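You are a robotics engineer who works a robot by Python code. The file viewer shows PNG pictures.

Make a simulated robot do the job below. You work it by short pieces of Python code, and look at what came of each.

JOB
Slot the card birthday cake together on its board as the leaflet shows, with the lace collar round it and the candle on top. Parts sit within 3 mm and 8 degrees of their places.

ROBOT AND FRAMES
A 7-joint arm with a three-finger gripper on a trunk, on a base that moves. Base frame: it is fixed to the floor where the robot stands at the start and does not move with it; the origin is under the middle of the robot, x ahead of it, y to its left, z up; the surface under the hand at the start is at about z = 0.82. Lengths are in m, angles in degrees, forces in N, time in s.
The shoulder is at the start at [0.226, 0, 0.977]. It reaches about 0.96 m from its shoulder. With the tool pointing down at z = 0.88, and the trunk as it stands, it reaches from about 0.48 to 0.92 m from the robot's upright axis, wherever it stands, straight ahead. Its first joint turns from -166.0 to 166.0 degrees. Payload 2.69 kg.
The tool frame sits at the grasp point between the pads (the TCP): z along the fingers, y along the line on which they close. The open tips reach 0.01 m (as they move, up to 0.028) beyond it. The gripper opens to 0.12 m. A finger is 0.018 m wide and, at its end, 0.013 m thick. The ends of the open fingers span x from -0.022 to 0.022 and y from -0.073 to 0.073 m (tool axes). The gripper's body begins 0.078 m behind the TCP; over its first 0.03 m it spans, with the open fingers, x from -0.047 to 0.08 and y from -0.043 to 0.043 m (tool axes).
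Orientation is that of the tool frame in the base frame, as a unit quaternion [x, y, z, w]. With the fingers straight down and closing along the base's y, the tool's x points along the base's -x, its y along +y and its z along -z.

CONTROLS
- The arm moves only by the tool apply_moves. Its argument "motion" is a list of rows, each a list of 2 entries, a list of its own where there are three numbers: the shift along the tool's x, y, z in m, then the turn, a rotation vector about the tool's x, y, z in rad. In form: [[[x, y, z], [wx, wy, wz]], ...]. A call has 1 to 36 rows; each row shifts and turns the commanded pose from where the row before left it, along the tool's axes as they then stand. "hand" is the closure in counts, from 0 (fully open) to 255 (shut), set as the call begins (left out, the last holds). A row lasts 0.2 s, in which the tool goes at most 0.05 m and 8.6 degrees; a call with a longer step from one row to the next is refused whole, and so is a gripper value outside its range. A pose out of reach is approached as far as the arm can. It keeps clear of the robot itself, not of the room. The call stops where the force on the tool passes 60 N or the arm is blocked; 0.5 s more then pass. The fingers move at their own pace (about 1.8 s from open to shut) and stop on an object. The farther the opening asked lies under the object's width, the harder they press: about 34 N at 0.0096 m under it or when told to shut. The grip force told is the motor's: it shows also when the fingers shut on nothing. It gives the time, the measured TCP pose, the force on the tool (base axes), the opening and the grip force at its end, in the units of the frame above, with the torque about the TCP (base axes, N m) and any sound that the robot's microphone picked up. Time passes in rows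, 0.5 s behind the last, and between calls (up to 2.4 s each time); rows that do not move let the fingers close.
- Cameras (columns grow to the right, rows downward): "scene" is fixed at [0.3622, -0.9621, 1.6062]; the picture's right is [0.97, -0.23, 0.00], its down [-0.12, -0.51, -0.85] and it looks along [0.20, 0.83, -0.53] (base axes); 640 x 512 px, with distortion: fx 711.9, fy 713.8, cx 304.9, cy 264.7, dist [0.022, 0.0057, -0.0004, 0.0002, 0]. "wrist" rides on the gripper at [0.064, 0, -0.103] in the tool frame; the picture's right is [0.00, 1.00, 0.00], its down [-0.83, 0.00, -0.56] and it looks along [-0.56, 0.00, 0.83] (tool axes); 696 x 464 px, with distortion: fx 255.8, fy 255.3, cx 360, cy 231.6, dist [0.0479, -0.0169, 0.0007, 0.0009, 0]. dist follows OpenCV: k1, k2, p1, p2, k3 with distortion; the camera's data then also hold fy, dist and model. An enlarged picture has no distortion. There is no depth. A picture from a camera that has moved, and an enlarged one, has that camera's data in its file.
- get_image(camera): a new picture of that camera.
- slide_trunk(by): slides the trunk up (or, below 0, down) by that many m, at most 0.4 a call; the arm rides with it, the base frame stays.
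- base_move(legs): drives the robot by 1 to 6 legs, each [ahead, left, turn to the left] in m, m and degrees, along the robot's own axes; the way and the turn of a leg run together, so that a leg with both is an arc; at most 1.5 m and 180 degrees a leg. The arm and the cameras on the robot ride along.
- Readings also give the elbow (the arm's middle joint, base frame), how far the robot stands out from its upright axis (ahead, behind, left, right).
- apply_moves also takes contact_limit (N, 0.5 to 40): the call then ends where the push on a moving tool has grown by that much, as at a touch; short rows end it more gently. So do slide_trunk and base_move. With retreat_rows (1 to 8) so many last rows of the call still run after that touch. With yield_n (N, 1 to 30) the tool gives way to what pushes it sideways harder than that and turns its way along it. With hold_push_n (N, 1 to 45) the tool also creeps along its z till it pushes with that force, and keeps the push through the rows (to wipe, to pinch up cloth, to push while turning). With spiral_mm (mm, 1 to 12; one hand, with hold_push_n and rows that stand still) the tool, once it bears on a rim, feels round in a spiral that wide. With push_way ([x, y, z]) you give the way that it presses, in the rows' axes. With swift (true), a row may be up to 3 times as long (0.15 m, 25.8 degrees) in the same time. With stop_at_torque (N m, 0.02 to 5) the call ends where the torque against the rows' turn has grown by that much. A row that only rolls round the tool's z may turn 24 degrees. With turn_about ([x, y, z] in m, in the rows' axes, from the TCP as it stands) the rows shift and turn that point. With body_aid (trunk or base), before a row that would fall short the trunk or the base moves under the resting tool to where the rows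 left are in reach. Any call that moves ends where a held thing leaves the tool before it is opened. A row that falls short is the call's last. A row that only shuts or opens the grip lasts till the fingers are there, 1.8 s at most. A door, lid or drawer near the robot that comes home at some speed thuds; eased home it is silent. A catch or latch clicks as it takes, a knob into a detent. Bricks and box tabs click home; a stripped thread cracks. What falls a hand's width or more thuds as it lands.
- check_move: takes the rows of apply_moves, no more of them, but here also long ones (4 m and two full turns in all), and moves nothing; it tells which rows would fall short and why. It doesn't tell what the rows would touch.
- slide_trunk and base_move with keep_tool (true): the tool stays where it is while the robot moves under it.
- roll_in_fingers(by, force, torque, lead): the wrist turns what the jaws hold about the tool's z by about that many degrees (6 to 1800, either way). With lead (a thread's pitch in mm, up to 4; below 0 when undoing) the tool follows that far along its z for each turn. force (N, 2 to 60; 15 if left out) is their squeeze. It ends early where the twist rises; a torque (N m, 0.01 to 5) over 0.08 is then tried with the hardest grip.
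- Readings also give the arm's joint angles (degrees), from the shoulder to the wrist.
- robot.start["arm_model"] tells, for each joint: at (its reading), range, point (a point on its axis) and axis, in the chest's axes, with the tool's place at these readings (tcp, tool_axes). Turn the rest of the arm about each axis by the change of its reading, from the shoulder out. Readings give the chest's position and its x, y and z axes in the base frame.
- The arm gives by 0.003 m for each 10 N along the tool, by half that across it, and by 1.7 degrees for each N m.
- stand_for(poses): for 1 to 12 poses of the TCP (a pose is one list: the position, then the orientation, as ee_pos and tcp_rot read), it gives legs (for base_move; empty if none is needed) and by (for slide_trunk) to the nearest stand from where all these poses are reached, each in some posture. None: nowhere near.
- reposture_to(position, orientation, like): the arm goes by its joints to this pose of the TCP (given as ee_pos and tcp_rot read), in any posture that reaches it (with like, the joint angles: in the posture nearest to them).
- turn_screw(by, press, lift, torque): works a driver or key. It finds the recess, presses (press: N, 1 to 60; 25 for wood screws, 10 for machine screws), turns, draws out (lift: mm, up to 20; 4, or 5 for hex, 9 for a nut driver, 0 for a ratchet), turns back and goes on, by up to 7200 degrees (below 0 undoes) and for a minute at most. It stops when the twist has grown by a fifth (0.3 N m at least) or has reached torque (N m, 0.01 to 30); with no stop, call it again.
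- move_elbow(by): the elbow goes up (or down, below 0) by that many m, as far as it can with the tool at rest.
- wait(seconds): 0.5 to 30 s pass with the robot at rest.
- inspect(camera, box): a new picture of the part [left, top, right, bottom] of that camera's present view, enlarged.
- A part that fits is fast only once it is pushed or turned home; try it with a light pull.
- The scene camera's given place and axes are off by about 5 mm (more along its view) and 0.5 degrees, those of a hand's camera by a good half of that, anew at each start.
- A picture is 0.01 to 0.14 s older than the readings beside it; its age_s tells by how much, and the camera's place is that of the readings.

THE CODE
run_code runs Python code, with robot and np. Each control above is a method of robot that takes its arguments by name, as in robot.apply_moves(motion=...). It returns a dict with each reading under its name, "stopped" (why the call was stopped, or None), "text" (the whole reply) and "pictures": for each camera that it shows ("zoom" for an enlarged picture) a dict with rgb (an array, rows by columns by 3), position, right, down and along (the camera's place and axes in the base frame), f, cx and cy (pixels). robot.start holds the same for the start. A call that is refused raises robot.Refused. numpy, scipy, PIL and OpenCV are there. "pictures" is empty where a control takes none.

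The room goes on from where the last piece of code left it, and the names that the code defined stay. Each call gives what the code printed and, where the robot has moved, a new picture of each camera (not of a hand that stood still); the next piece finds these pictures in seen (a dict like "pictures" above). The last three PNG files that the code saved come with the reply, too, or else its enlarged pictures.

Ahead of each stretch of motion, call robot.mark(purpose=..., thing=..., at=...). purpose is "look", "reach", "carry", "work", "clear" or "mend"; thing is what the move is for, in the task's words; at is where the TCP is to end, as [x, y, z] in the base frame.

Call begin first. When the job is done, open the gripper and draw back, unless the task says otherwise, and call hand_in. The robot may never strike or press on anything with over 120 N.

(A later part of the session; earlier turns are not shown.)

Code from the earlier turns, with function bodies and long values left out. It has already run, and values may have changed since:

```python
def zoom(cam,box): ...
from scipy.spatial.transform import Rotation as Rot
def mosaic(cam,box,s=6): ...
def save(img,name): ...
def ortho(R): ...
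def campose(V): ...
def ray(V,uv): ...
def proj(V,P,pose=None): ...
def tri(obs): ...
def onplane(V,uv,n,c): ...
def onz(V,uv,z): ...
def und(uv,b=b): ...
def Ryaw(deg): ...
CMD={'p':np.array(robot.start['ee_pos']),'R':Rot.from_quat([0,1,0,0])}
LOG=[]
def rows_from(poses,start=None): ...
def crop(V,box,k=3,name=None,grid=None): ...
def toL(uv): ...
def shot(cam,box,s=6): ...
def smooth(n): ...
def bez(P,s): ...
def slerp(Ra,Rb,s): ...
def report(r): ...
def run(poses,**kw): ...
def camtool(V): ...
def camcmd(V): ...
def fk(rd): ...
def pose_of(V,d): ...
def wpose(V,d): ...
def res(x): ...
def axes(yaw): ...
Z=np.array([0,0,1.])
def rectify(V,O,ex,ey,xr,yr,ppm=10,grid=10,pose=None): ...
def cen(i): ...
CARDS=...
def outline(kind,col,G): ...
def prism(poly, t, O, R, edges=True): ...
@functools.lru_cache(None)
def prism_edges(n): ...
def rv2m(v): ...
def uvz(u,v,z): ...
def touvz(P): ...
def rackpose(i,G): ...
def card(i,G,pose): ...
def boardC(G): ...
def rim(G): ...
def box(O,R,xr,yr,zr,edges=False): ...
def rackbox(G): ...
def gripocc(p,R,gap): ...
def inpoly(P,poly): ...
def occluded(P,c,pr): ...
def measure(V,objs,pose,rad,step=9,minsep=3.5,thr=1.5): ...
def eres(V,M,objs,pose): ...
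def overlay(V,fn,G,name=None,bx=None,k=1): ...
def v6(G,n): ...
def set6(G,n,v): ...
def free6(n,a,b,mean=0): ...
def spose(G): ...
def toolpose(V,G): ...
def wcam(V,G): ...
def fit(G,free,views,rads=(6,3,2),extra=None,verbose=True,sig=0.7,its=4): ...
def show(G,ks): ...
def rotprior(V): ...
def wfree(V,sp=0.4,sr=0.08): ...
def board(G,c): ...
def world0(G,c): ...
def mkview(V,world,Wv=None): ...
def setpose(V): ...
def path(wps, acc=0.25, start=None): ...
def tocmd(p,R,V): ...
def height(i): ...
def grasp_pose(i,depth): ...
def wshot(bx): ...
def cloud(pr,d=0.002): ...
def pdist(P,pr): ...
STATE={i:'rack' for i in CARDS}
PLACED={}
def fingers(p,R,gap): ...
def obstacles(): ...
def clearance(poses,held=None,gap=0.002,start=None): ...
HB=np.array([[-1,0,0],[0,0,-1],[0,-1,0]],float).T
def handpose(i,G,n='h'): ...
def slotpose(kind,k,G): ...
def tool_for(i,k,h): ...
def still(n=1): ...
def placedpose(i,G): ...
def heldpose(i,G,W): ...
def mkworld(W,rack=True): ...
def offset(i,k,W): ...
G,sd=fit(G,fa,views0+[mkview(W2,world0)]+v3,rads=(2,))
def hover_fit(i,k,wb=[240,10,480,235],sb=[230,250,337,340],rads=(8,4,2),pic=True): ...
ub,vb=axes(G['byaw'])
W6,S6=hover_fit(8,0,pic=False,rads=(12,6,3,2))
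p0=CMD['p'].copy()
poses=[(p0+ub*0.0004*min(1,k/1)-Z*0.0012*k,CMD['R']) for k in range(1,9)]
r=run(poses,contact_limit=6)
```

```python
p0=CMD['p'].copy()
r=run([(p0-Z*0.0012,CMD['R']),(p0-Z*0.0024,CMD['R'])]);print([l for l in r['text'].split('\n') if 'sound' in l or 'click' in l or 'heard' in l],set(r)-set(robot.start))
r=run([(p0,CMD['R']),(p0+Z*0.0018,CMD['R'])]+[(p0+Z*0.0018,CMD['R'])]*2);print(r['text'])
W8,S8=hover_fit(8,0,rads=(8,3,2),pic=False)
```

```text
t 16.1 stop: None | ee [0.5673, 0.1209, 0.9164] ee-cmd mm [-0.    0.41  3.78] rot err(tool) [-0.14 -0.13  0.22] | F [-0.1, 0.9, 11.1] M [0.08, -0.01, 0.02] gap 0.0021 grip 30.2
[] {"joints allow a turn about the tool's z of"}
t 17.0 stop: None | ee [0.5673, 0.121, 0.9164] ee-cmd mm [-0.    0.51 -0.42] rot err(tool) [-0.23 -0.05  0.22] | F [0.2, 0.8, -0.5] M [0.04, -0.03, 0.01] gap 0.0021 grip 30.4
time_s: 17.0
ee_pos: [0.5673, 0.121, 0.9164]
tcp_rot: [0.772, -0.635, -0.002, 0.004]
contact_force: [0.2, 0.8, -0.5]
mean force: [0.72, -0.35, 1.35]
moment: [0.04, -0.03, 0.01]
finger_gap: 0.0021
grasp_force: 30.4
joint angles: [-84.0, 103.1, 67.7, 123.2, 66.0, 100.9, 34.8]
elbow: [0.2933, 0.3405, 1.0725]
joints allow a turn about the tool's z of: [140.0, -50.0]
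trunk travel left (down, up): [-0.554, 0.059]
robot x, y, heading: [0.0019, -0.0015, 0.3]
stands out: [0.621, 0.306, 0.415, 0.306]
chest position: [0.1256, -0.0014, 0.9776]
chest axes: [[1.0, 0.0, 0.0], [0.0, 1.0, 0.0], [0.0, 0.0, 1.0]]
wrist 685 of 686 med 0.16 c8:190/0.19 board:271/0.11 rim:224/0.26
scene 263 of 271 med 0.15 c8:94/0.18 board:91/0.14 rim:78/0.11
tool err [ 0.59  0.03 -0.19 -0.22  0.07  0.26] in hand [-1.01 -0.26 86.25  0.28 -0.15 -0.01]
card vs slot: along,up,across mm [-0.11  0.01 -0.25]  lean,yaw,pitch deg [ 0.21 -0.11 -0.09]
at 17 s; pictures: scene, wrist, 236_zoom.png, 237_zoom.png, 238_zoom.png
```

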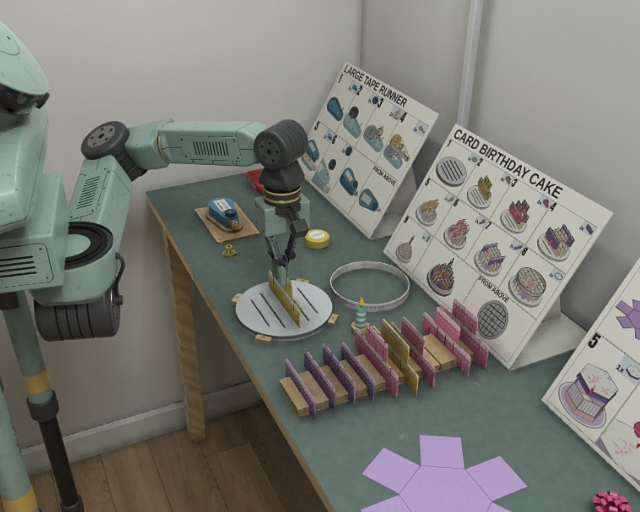

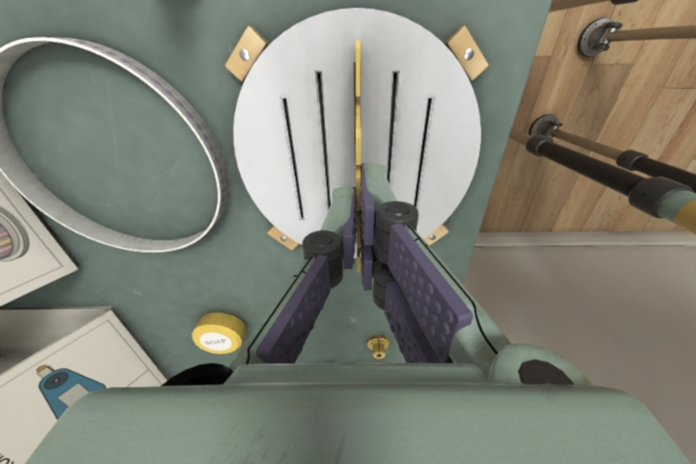

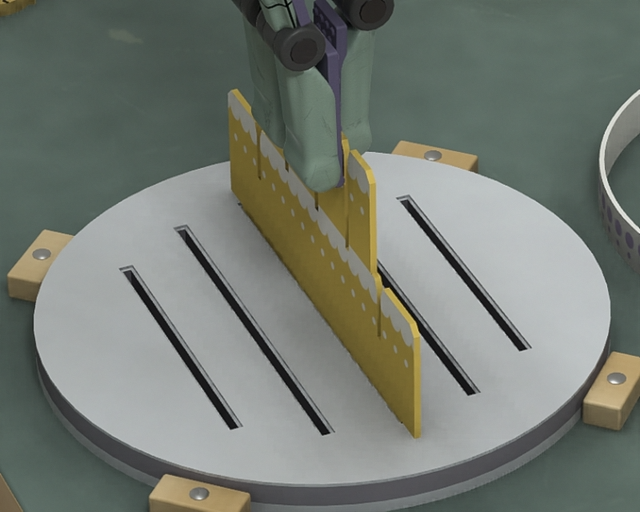

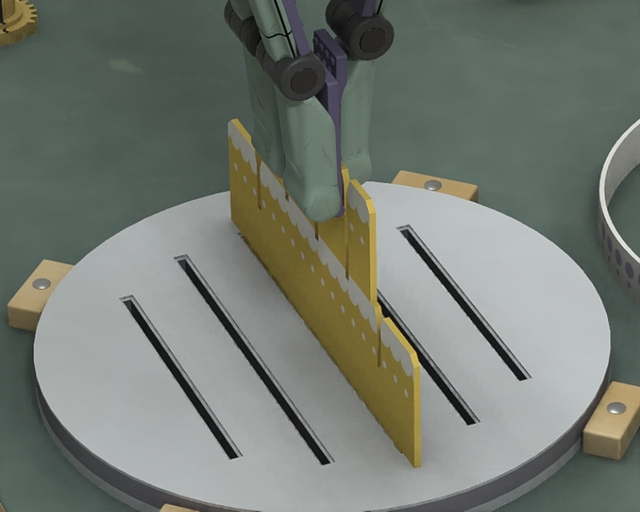

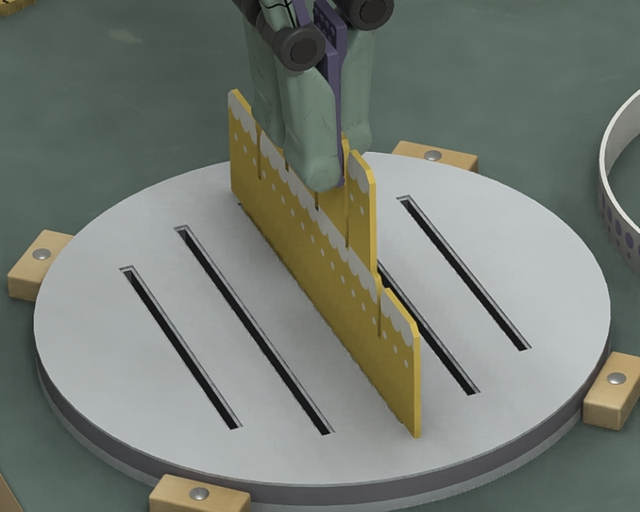

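```python
p0=CMD['p'].copy()
r=run([(p0+Z*0.0012,CMD['R'])]*4);print(r.get('mean force'))
W8,S8=hover_fit(8,0,rads=(12,6,3,2),pic=False);save(crop(S8,(300,300,500,500),2),'a.png')
```

```text
t 17.9 stop: None | ee [0.5687, 0.1208, 0.9188] ee-cmd mm [1.4  0.31 0.78] rot err(tool) [-0.32  0.02  0.22] | F [-0.9, 1.0, 0.1] M [-0.01, -0.03, -0.02] gap 0.0021 grip 30.8
[0.31, 0.39, -0.13]
wrist 718 of 718 med 0.17 c8:213/0.19 board:270/0.11 rim:235/0.27
scene 265 of 271 med 0.15 c8:96/0.22 board:91/0.12 rim:78/0.11
tool err [ 0.65  0.09 -0.33 -0.25  0.17  0.23] in hand [-1.01 -0.22 86.31  0.23 -0.14  0.  ]
card vs slot: along,up,across mm [-0.22  1.01 -0.26]  lean,yaw,pitch deg [ 0.28 -0.1  -0.2 ]
at 18 s; pictures: scene, wrist, a.png
```

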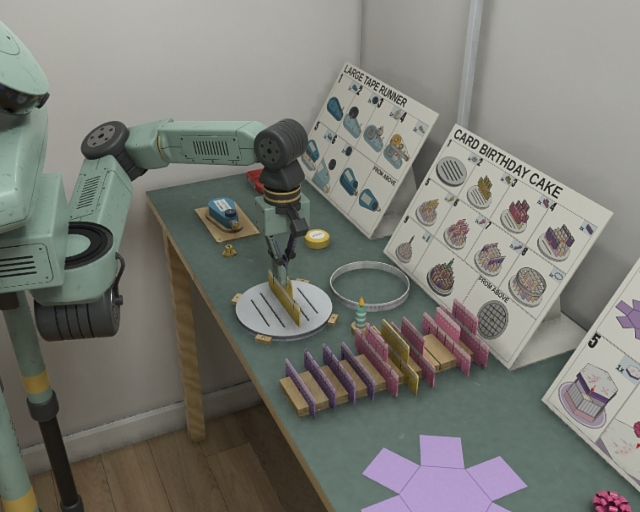

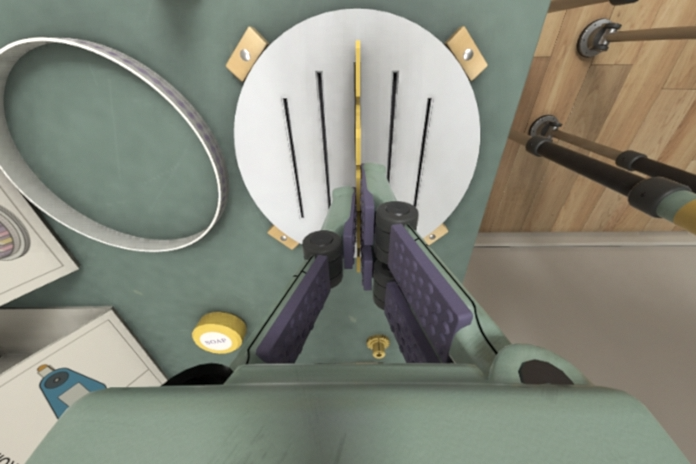

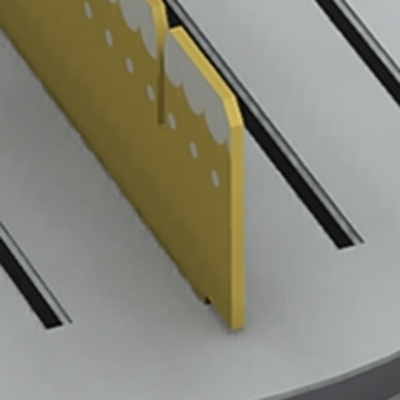

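```python
def fl(p): return [round(float(a),4) for a in p]
NAME={8:'yellow slot-up card',5:'pink slot-up card',10:'pink slot-up card',2:'purple slot-up card',3:'purple slot-up card',6:'yellow slot-down card',7:'pink slot-down card',9:'pink slot-down card',1:'purple slot-down card',4:'purple slot-down card'}
p0=CMD['p'].copy()
r=run([(p0-Z*0.001,CMD['R']),(p0-Z*0.002,CMD['R'])])
def release(i,k,hand=225):
    robot.mark(purpose='clear',thing=NAME[i],at=fl(CMD['p']))
    r=run(still(1),hand=hand);STATE[i]='placed';PLACED[i]=k;set6(G,'p%d_'%i,np.zeros(6));return r
r=release(8,0)
assert r['finger_gap']>0.011
def plan_reach(i,depth,top=0.962):
    pg,Rg=grasp_pose(i,depth);p0=CMD['p']
    return path([(np.r_[p0[:2],top],None,(0.024,0.05),0.10),(np.r_[pg[:2],top],Rg,(0.05,0.022),0.19),(pg,None,0,0.07)],acc=0.22)
poses=plan_reach(10,0.018);c=clearance(poses,None,0.014);print(len(poses),c)
assert min(c.values())>4
robot.mark(purpose='reach',thing=NAME[10],at=fl(poses[-1][0]));r=run(poses)
def check_grasp(i):
    W=wshot([250,20,470,215]);w=mkworld(W)
    g,sd=fit(G,wfree(W,2,.5),[mkview(W,w)],rads=(14,7,3,2));G.update(g)
    p,R=toolpose(W,G);O,Rc=rackpose(i,G);print('err',v6(G,W['id']).round(2),'card top in tool',((O+Z*height(i)-p)@R*1e3).round(2),'foot',((O-p)@R*1e3).round(2))
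    o=(O-p)@R*1e3;set6(G,'h%d_'%i,[o[0],-0.1,o[2],0.1,np.degrees(Rot.from_matrix(R.T@Rc@HB.T).as_rotvec())[1],0]);return W
def check_placed(W,rads=(14,7,3,2),name='a.png'):
    S=shot('scene',[230,250,337,340]);v=mkview(S,mkworld(W,False),W);f={}
    for j in PLACED: f.update(free6('p%d_'%j,.25,.3,0));f['p%d_3'%j]=(None,3);f['p%d_1'%j]=(None,.3 if CARDS[j][0]=='A' else 3)
    g,sd=fit(G,f,[v],rads=rads);G.update(g)
    for j in PLACED: print(j,PLACED[j],v6(G,'p%d_'%j).round(2))
    save(np.hstack([crop(S,(0,0,642,540),1.4),overlay(*v,G,None,None,1.4)]),name);return S
Wg=check_grasp(10);Sp=check_placed(Wg)
```

```text
t 18.7 stop: None | ee [0.5668, 0.1205, 0.9169] ee-cmd mm [-0.5   0.01  0.88] rot err(tool) [-0.09  0.12  0.31] | F [1.4, -0.6, 0.2] M [0.04, -0.06, 0.01] gap 0.0021 grip 30.8
t 19.3 stop: None | ee [0.5665, 0.1206, 0.9168] ee-cmd mm [-0.8   0.11  0.78] rot err(tool) [-0.09  0.12  0.06] | F [-0.1, 0.0, 0.0] M [-0.01, -0.01, 0.02] gap 0.0142 grip 0.0
18 {'c8': 5.4, 'c9': 13.0, 'c10': 6.0}
t 23.2 stop: None | ee [0.8441, -0.0576, 0.9161] ee-cmd mm [0.32 0.93 0.66] rot err(tool) [-0.    0.   -0.23] | F [0.1, -0.2, -0.2] M [0.01, 0.0, -0.01] gap 0.0142 grip 0.1
wrist 460 of 473 med 0.12 c9:231/0.14 c10:229/0.12
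err [ 0.21  0.11  0.08 -0.05 -0.03 -0.07] card top in tool [ 0.07  0.22 10.08] foot [ 0.11  0.15 85.16]
scene 300 of 362 med 0.21 c8:129/0.07 board:91/0.40 rim:80/0.32
8 0 [ 0.15 -0.08 -0.45 -0.03 -0.09 -0.03]
at 23 s; pictures: scene, wrist, a.png
```

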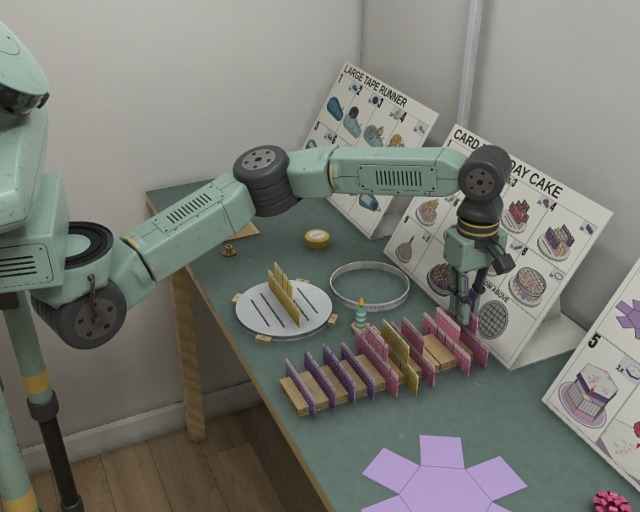

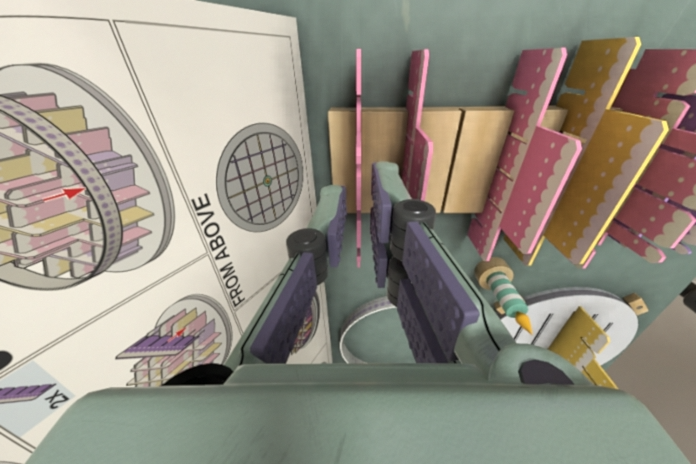

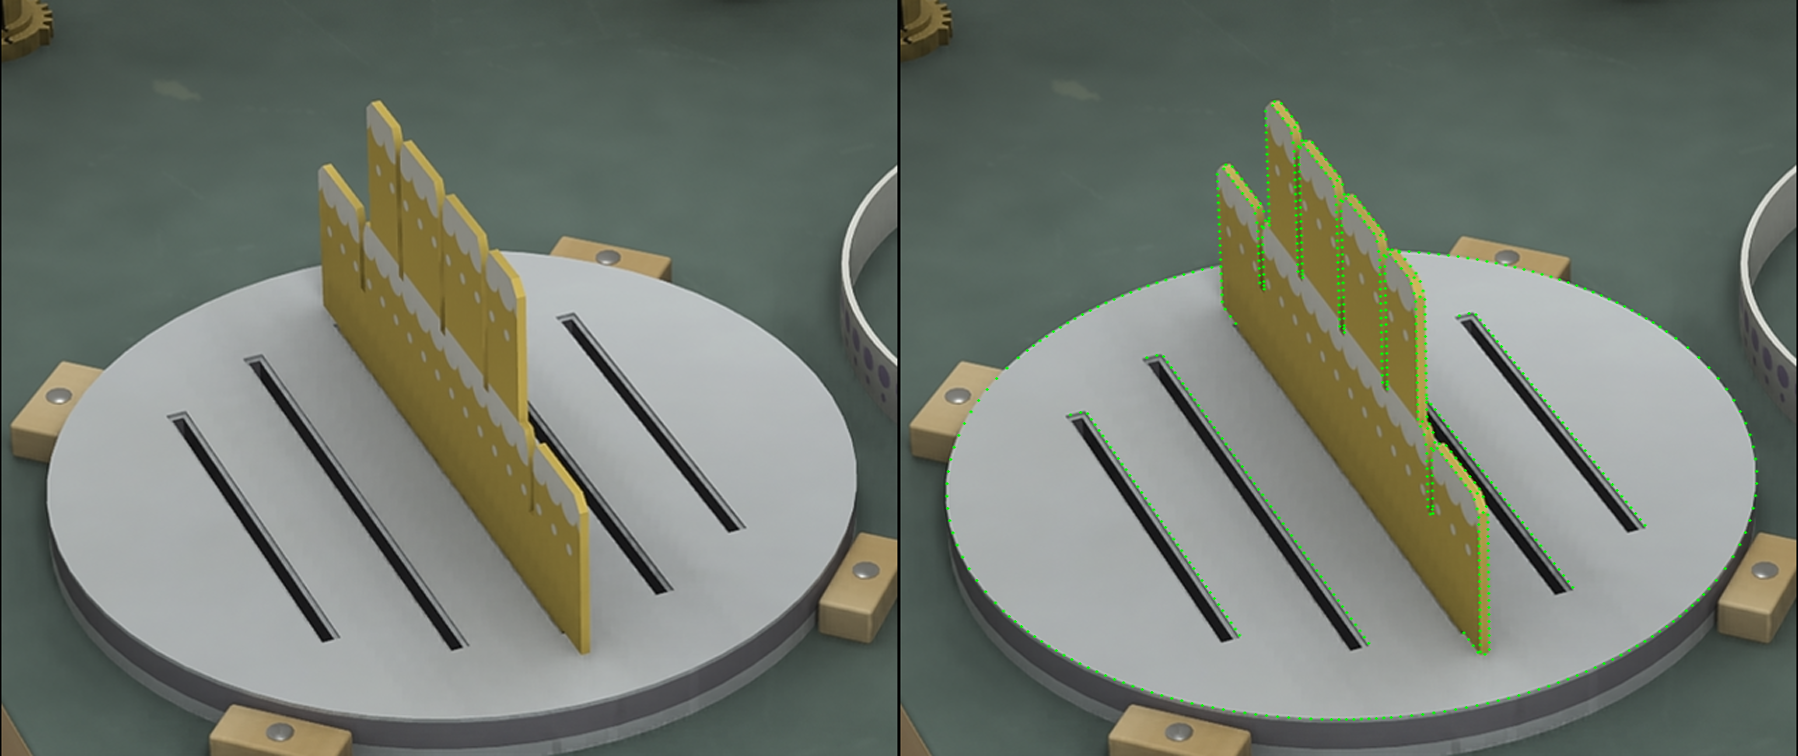

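```python
def plan_carry(i,k,h,top,r1=(0.085,0.05),r2=(0.07,0.04),top2=None):
    ph,Rh=tool_for(i,k,h);p0=CMD['p']
    return path([(np.r_[p0[:2],top],None,r1,0.10),(np.r_[ph[:2],top2 or top],Rh,r2,0.19),(ph+Z*0.012,None,0.001,0.08),(ph,None,0,0.03)],acc=0.22)
def grip(i):
    r=run(still(1),hand=255);assert 0.001<r['finger_gap']<0.004 and r['stopped'] is None
STATE[10]='hand'
poses=plan_carry(10,1,0.012,1.025,top2=1.01);c=clearance(poses,card(10,G,handpose(10,G)));print(len(poses),c);assert min(c.values())>8
grip(10)
robot.mark(purpose='carry',thing=NAME[10],at=fl(tool_for(10,1,0)[0]));r=run(poses+poses[-1:])
def hover_fit(i,k,wb=[235,5,485,240],sb=[230,250,337,340],rads=(14,7,3,2),pic=True):
    W=wshot(wb);S=shot('scene',sb);w=mkworld(W,False);vs=[mkview(W,w),mkview(S,w,W)]
    f=wfree(W,2,.5);f.update(free6('h%d_'%i,.5,.3,None));f.update(bu=(None,.2),bv=(None,.2),byaw=(None,.2))
    for j in PLACED: f.update(free6('p%d_'%j,.2,.3,None));f['p%d_3'%j]=(None,2)
    g,sd=fit(G,f,vs,rads=rads);G.update(g);show(G,['bu','bv','byaw'])
    for j in PLACED: print(j,PLACED[j],v6(G,'p%d_'%j).round(2))
    offset(i,k,W)
    a=overlay(*vs[0],G,None,None,0.5);b=overlay(*vs[1],G,None,None,a.shape[0]/S['rgb'].shape[0]);h=min(len(a),len(b));save(np.hstack([a[:h],b[:h]]),'a.png')
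    return W,S
Wh,Sh=hover_fit(10,1)
```

```text
22 {'c8': 9.4, 'c9': 19.0}
t 24.2 stop: None | ee [0.8441, -0.0576, 0.9161] ee-cmd mm [0.32 0.93 0.66] rot err(tool) [-0.    0.   -0.23] | F [-0.5, -0.1, 0.1] M [0.01, -0.02, -0.01] gap 0.0019 grip 30.1
t 25.5 stop: stopped in row 5: the held thing left the tool; the commanded pose is now the measured one | ee [0.8358, -0.0549, 0.9938] ee-cmd mm [0. 0. 0.] rot err(tool) [ 0.07  0.09 -0.23] | F [0.0, 0.4, -0.1] M [0.0, -0.02, 0.0] gap 0.0003 grip 28.1
wrist 90 of 183 med 1.01 c10:90/1.01
scene 306 of 363 med 0.27 c8:134/0.13 board:91/0.31 rim:81/1.72
bu=578.56 bv=7.51 byaw=11.09
8 0 [-0.19  0.21  0.94  0.1   0.04 -0.04]
tool err [ 0.    0.    0.    0.12  0.04 -0.18] in hand [ 0.03 -1.14 85.21  0.81  0.06 -1.34]
card vs slot: along,up,across mm [-224.35   78.23  208.42]  lean,yaw,pitch deg [-0.93  1.64 -0.1 ]
at 25 s; pictures: scene, wrist, a.png
```

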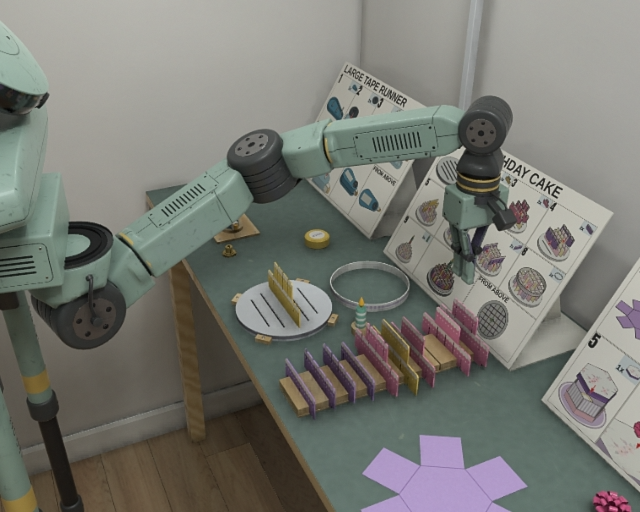

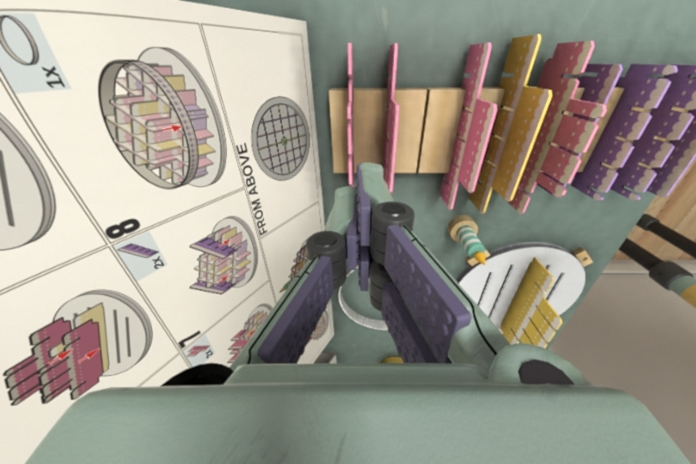

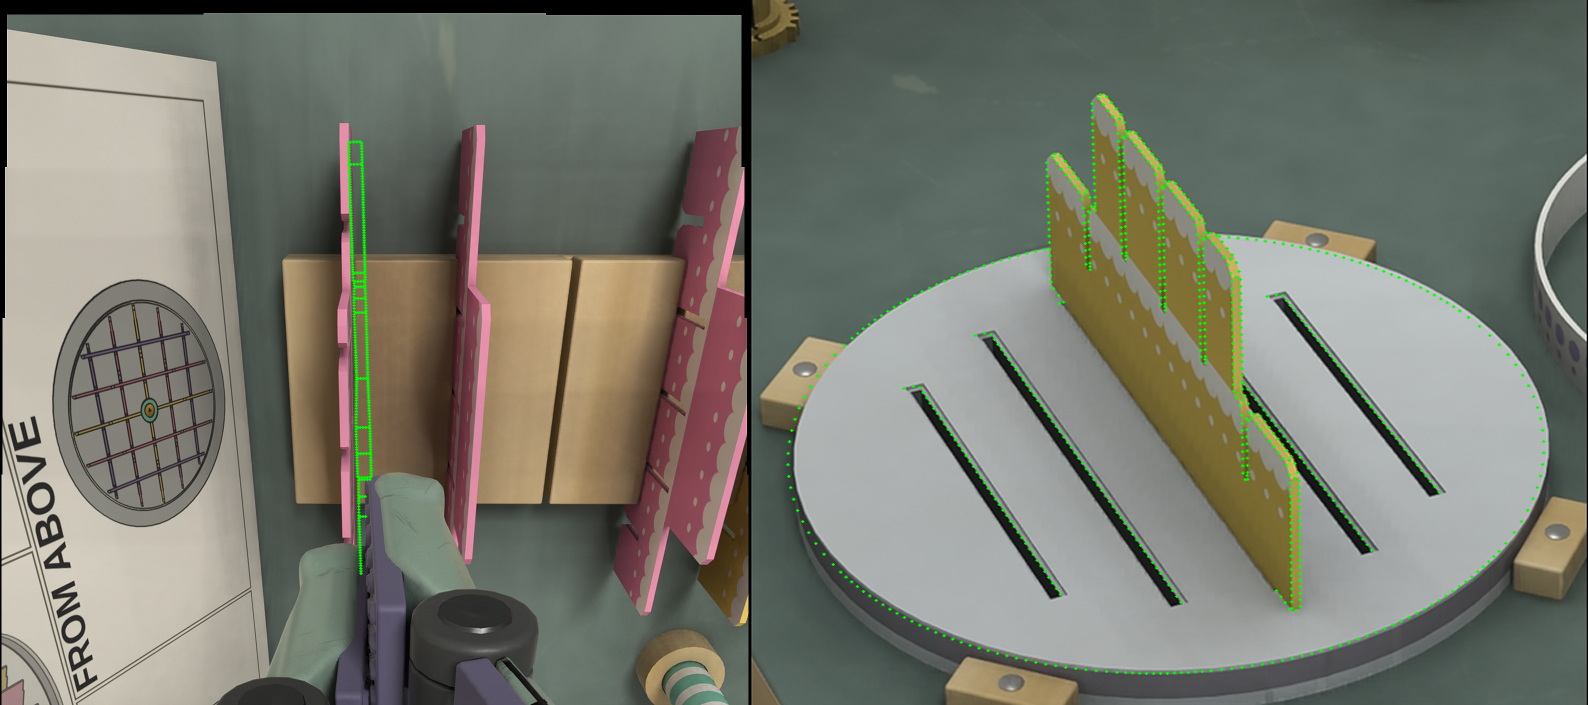

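```python
print(r['text'])
G.update(bu=580.28,bv=7.67,byaw=11.21);set6(G,'p8_',[0,0,-0.3,0,-0.09,0]);STATE[10]='rack'
Wx=wshot([290,20,696,230]);Sx=shot('scene',[225,250,505,430]);w=mkworld(Wx);vs=[mkview(Wx,w),mkview(Sx,w,Wx)]
g,sd=fit(G,wfree(Wx,3,.5),vs[:1],rads=(14,7,3));f=wfree(Wx,3,.5)
f.update({k:(None,.5) for k in 'ru rv rz ryaw bu bv byaw c10u c10v c10l c10w c9u c9v c9l c9w'.split()});f.update(free6('p8_',.3,.5))
g,sd=fit(g,f,vs,rads=(4,3,2));show(g,f)
save(np.hstack([crop(Wx,(130,100,930,1100),1),crop(Sx,(1180,240,1680,740),2)]),'a.png')
for p,R in poses[:6]: print(touvz(p-LOG[-2][0]))
```

```text
time_s: 25.5
ee_pos: [0.8358, -0.0549, 0.9938]
tcp_rot: [0.774, -0.633, 0.001, 0.0]
contact_force: [0.0, 0.4, -0.1]
moment: [0.0, -0.02, 0.0]
finger_gap: 0.0003
grasp_force: 28.1
joint angles: [-26.8, 112.8, 84.8, 58.8, 72.7, 105.7, 43.2]
elbow: [0.537, 0.1185, 1.1192]
joints allow a turn about the tool's z of: [130.0, -220.0]
trunk travel left (down, up): [-0.555, 0.058]
robot x, y, heading: [0.0019, -0.0015, 0.3]
stands out: [0.887, 0.306, 0.306, 0.306]
chest position: [0.1253, -0.0013, 0.9777]
chest axes: [[1.0, 0.0, 0.0004], [0.0, 1.0, -0.0001], [-0.0004, 0.0001, 1.0]]
stopped in row 5: the held thing left the tool; the commanded pose is now the measured one
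wrist 2594 of 3023 med 0.14 c1:82/0.04 c2:283/0.17 c3:362/0.12 c4:91/0.07 c5:542/0.14 c6:430/0.13 c7:386/0.09 c9:206/0.19 c10:212/0.75
wrist 2586 of 3017 med 0.12 c1:81/0.05 c2:283/0.13 c3:361/0.08 c4:91/0.06 c5:542/0.13 c6:430/0.13 c7:385/0.12 c9:205/0.09 c10:208/0.30
scene 1807 of 1988 med 0.08 c1:136/0.07 c2:138/0.09 c3:139/0.08 c4:132/0.04 c5:222/0.11 c6:188/0.08 c7:186/0.08 c8:129/0.07 c9:196/0.08 c10:170/0.10 board:91/0.10 rim:80/0.08
w12_0=0.39 w12_1=0.53 w12_2=-2.06 w12_3=0.11 w12_4=0.05 w12_5=-0.05 ru=509.93 rv=-222.24 rz=822.31 ryaw=11.22 bu=580.06 bv=7.72 byaw=11.09 c10u=-0.10 c10v=0.03 c10l=-0.05 c10w=-0.02 c9u=0.00 c9v=-0.01 c9l=-0.02 c9w=0.00 p8_0=0.08 p8_1=-0.09 p8_2=-0.31 p8_3=0.01 p8_4=0.00 p8_5=-0.02
[0.    0.    4.101]
[ 0.      0.     16.3989]
[-0.1777  0.1935 36.4271]
[-2.4284  2.6442 63.8547]
[-8.2534  8.9868 87.2343]
[-16.6421  18.1209 100.8241]
at 25 s; pictures: a.png
```

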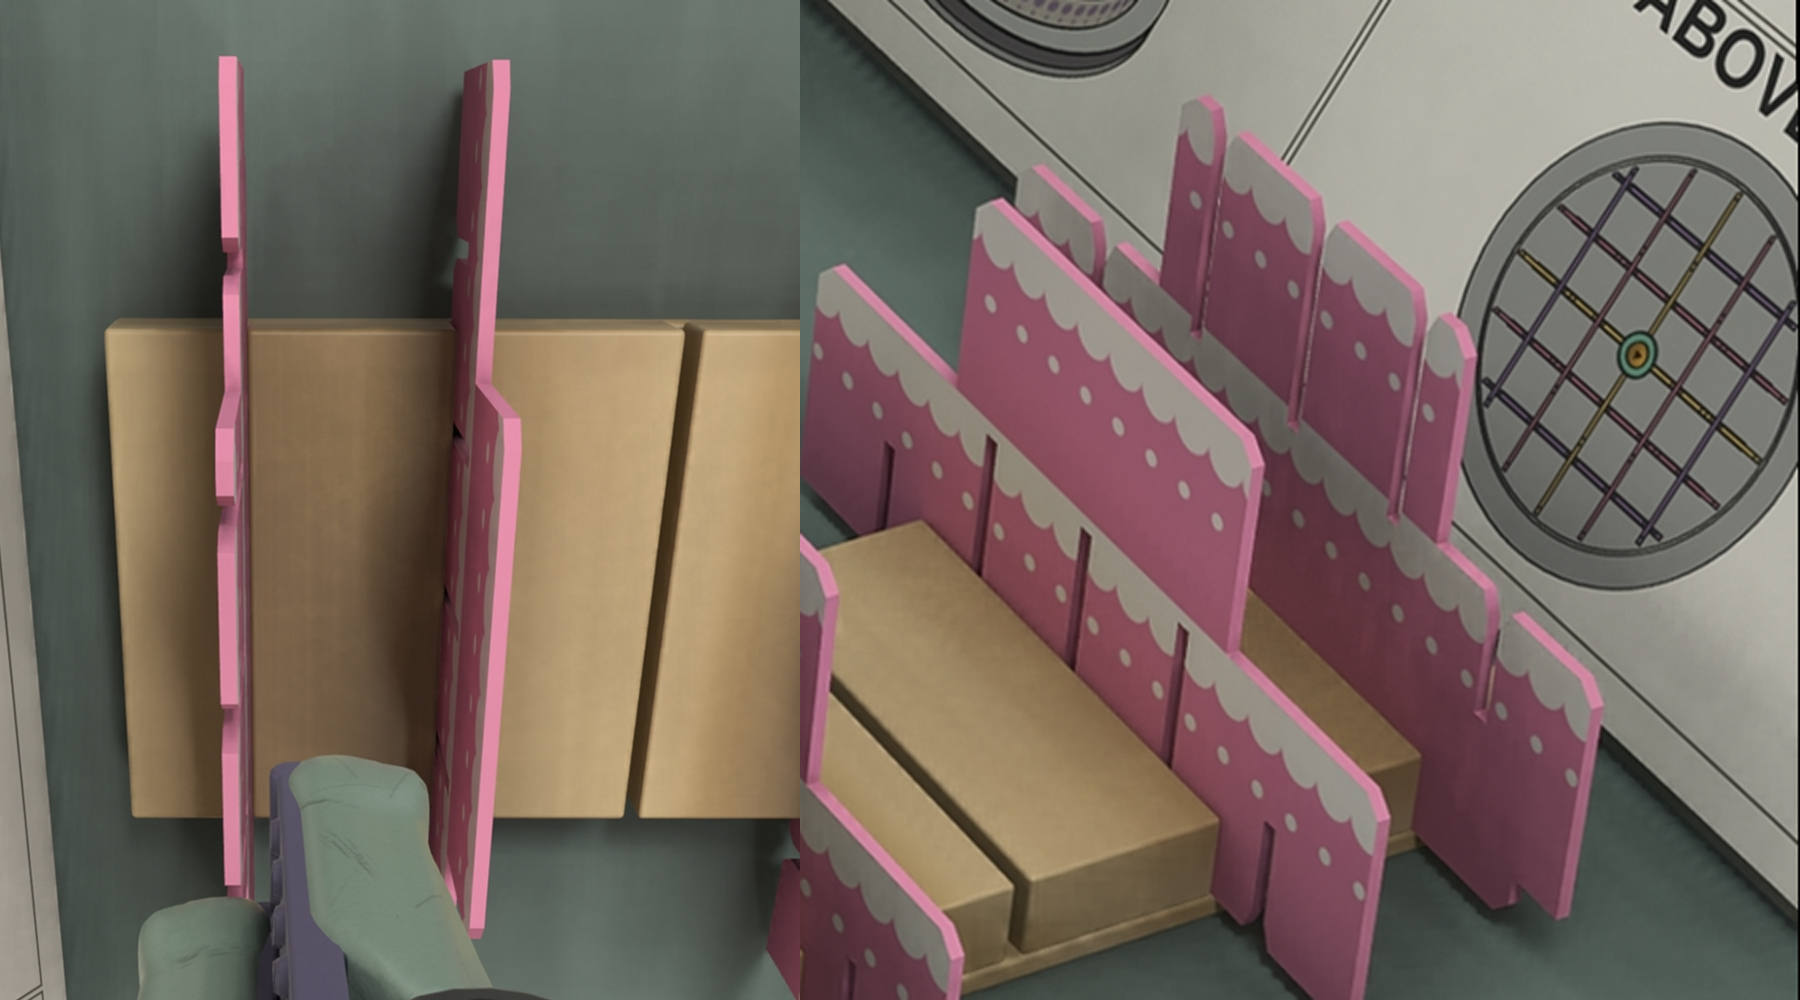

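```python
for k in f:
    if k.startswith(('w','p8')) or k in('bu','bv','byaw'): G[k]=g[k]
def resync(W):
    p,R=toolpose(W,G);CMD['p'],CMD['R']=p,Rot.from_matrix(R);W['cmd']=(p.copy(),CMD['R']);set6(G,W['id'],np.zeros(6))
resync(Wx)
pg,Rg=grasp_pose(10,0.022)
poses=path([(pg+Z*0.045,Rg,0.018,0.08),(pg,None,0,0.06)],acc=0.15);print(len(poses),clearance(poses,None,0.014))
robot.mark(purpose='mend',thing=NAME[10],at=fl(pg));r=run(poses,hand=222)
assert r['stopped'] is None
Wg=check_grasp(10)
```

```text
9 {'c9': 13.0, 'c10': 6.0}
t 27.7 stop: None | ee [0.8435, -0.0591, 0.9108] ee-cmd mm [-0.28 -0.57 -0.64] rot err(tool) [ 0.07  0.09 -0.23] | F [-0.1, -0.8, -0.5] M [0.03, 0.01, 0.03] gap 0.0144 grip 0.2
wrist 460 of 475 med 0.15 c9:233/0.19 c10:227/0.13
err [ 0.12  0.03 -0.47  0.03 -0.04 -0.05] card top in tool [0.01 0.12 5.53] foot [ 0.07  0.17 80.61]
at 28 s; pictures: scene, wrist, 322_zoom.png, 323_zoom.png, 324_zoom.png
```

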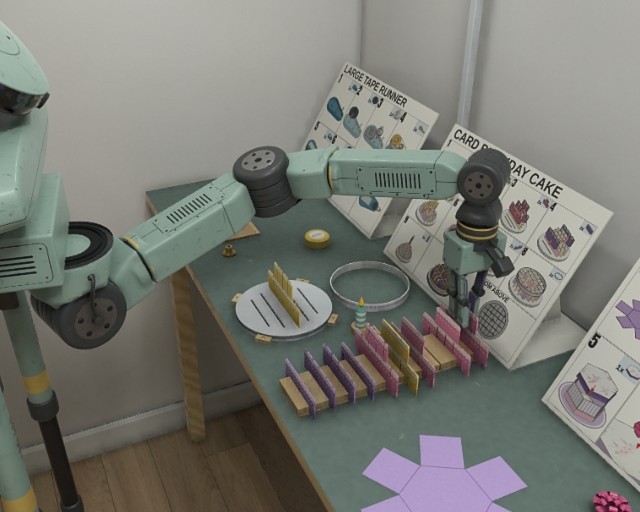

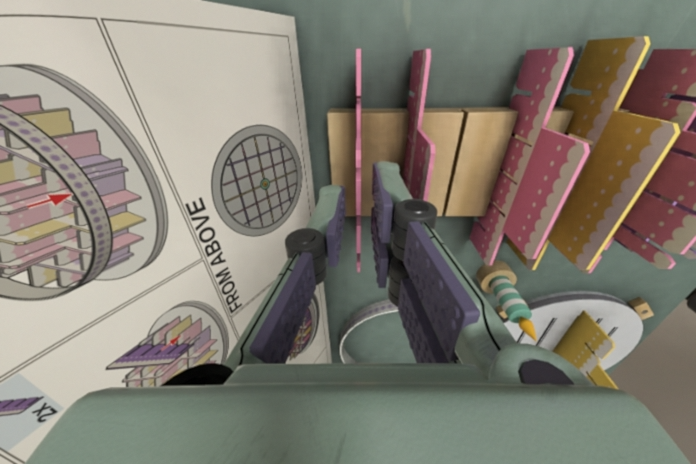

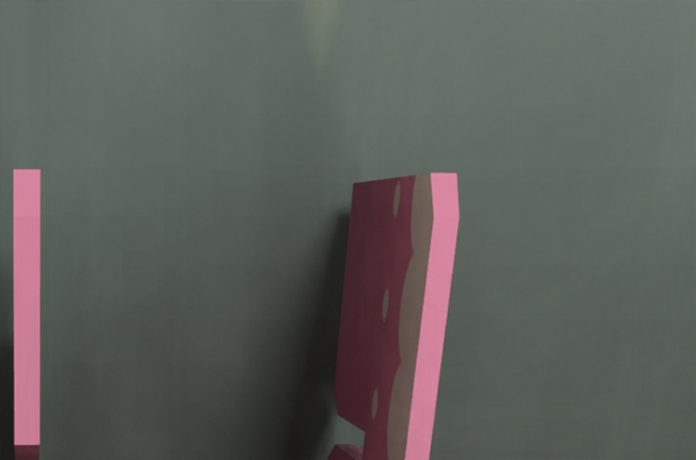

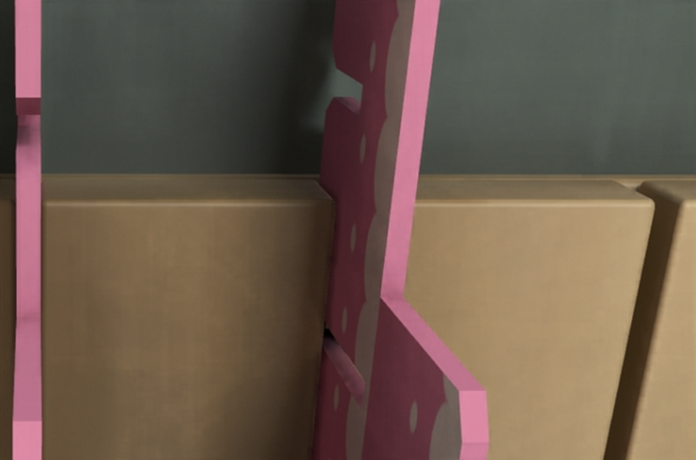

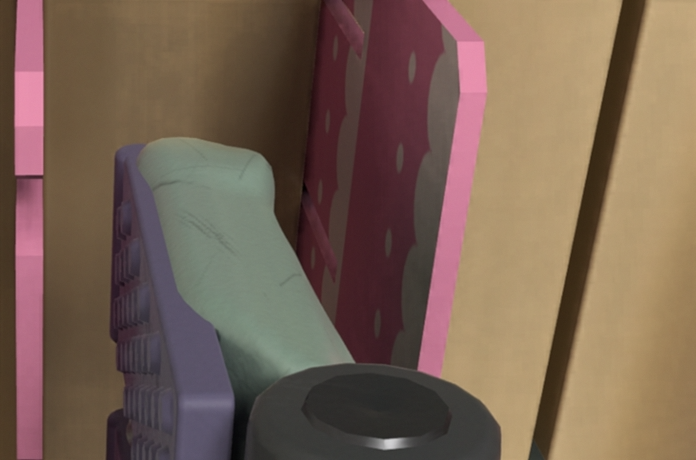

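```python
grip(10);Wa=wshot([305,150,415,300])
robot.mark(purpose='carry',thing=NAME[10],at=fl(tool_for(10,1,0)[0]))
p0=CMD['p'].copy()
r=run([(p0+Z*d*1e-3,CMD['R']) for d in(1.5,5,10,15,18)],contact_limit=8);print(r['text'])
Wb=wshot([305,150,415,300]);Sx=shot('scene',[400,285,507,372])
save(np.hstack([Wa['rgb'],Wb['rgb'],crop(Sx,(200,0,640,522),900/522)[:900]]),'a.png')
```

```text
t 28.2 stop: None | ee [0.8435, -0.059, 0.9106] ee-cmd mm [-0.28 -0.47 -0.84] rot err(tool) [ 0.07  0.09 -0.23] | F [0.0, 0.2, 0.2] M [0.01, 0.01, -0.02] gap 0.0021 grip 15.2
t 29.6 stop: None | ee [0.8439, -0.058, 0.9301] ee-cmd mm [0.12 0.53 0.66] rot err(tool) [ 0.31  0.19 -0.07] | F [-0.8, 0.1, 0.5] M [-0.01, 0.02, 0.06] gap 0.0021 grip 30.2
time_s: 29.6
ee_pos: [0.8439, -0.058, 0.9301]
tcp_rot: [0.773, -0.634, 0.003, -0.001]
contact_force: [-0.8, 0.1, 0.5]
moment: [-0.01, 0.02, 0.06]
finger_gap: 0.0021
grasp_force: 30.2
joint angles: [-28.1, 108.1, 87.0, 63.8, 75.0, 100.3, 41.2]
elbow: [0.5455, 0.1282, 1.0911]
joints allow a turn about the tool's z of: [130.0, -220.0]
trunk travel left (down, up): [-0.555, 0.058]
robot x, y, heading: [0.0019, -0.0015, 0.3]
stands out: [0.895, 0.306, 0.306, 0.306]
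chest position: [0.1256, -0.0014, 0.9777]
chest axes: [[1.0, 0.0, 0.0], [0.0, 1.0, 0.0], [0.0, 0.0, 1.0]]
at 30 s; pictures: scene, wrist
```

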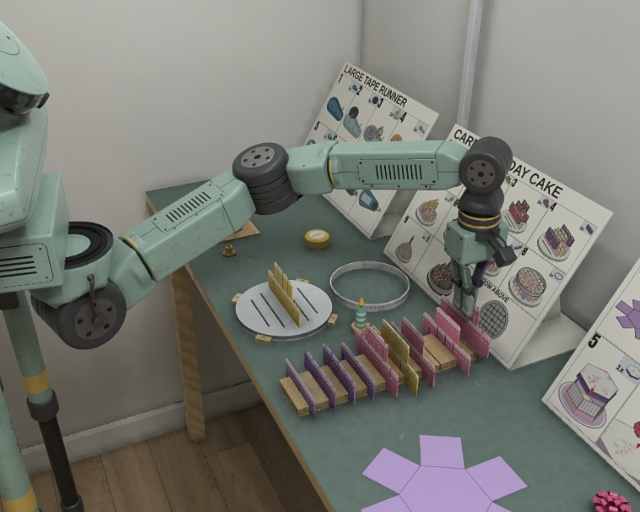

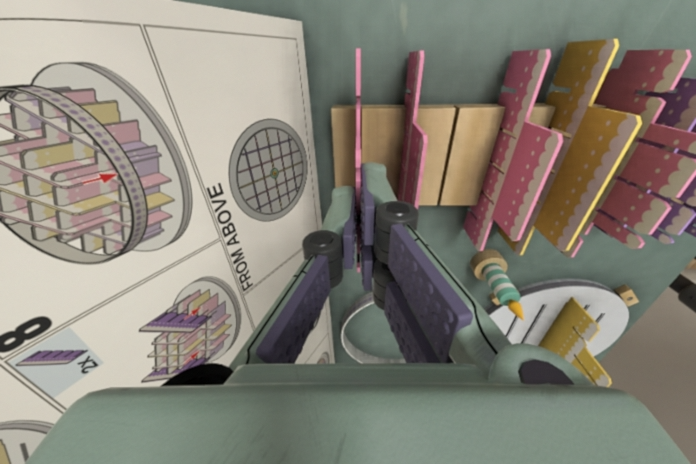

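View /workdir/runs/start0/a.png

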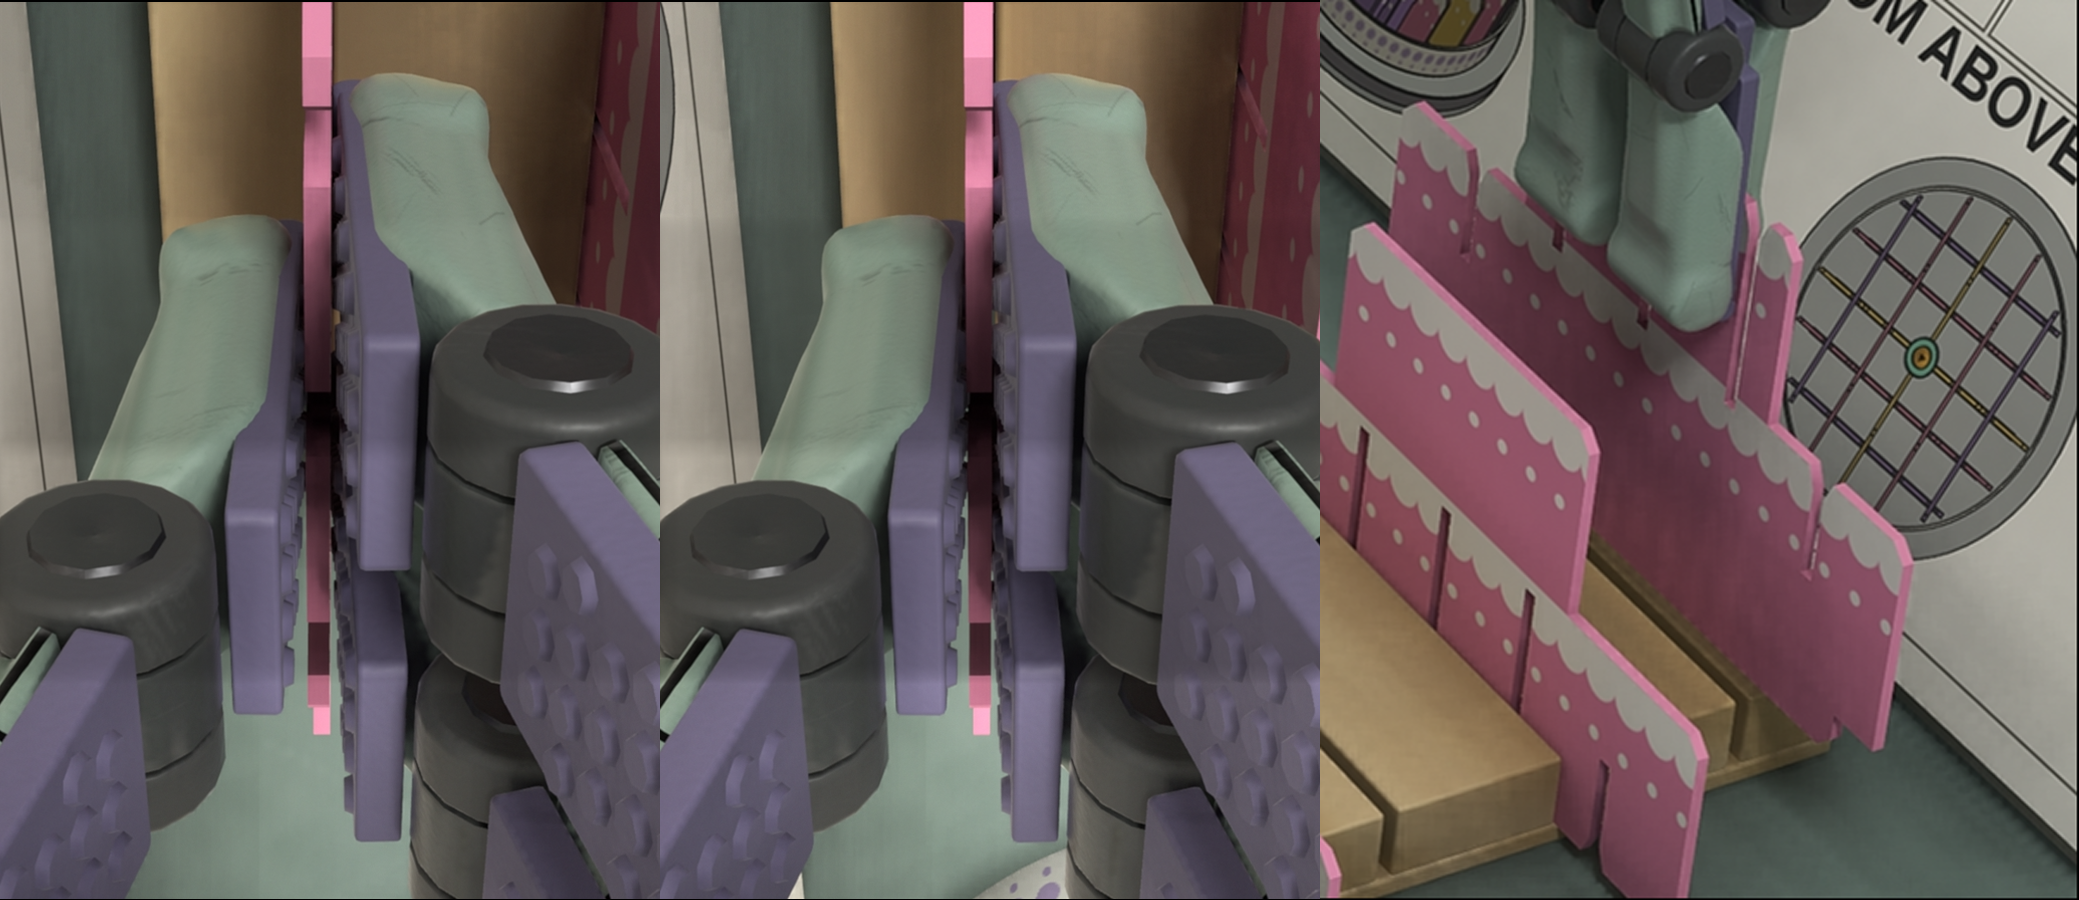

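```python
STATE[10]='hand'
poses=plan_carry(10,1,0.012,1.02,r1=(0.075,0.05),top2=1.005);c=clearance(poses,card(10,G,handpose(10,G)));print(len(poses),c);assert min(c.values())>8
r=run(poses+poses[-1:]);assert r['stopped'] is None
Wh,Sh=hover_fit(10,1)
```

```text
21 {'c8': 9.3}
t 34.2 stop: None | ee [0.5921, 0.127, 0.9232] ee-cmd mm [1.21 1.14 0.23] rot err(tool) [-0.05 -0.13 -0.2 ] | F [-0.3, -1.1, -0.9] M [0.0, 0.02, -0.02] gap 0.0021 grip 30.7
wrist 665 of 871 med 0.36 c8:161/1.34 c10:163/0.17 board:176/0.19 rim:165/0.46
scene 354 of 435 med 0.69 c8:136/0.87 c10:85/0.76 board:59/0.21 rim:74/1.51
bu=578.55 bv=7.20 byaw=11.13
8 0 [ 0.16 -0.86  0.25  1.32  0.17 -0.81]
tool err [ 1.32  0.56  2.1  -1.27 -0.17 -0.21] in hand [ 0.52 -0.1  80.9   0.16  0.45  0.04]
card vs slot: along,up,across mm [ 0.61 13.83  1.11]  lean,yaw,pitch deg [ 1.21  0.14 -0.24]
at 34 s; pictures: scene, wrist, a.png
```

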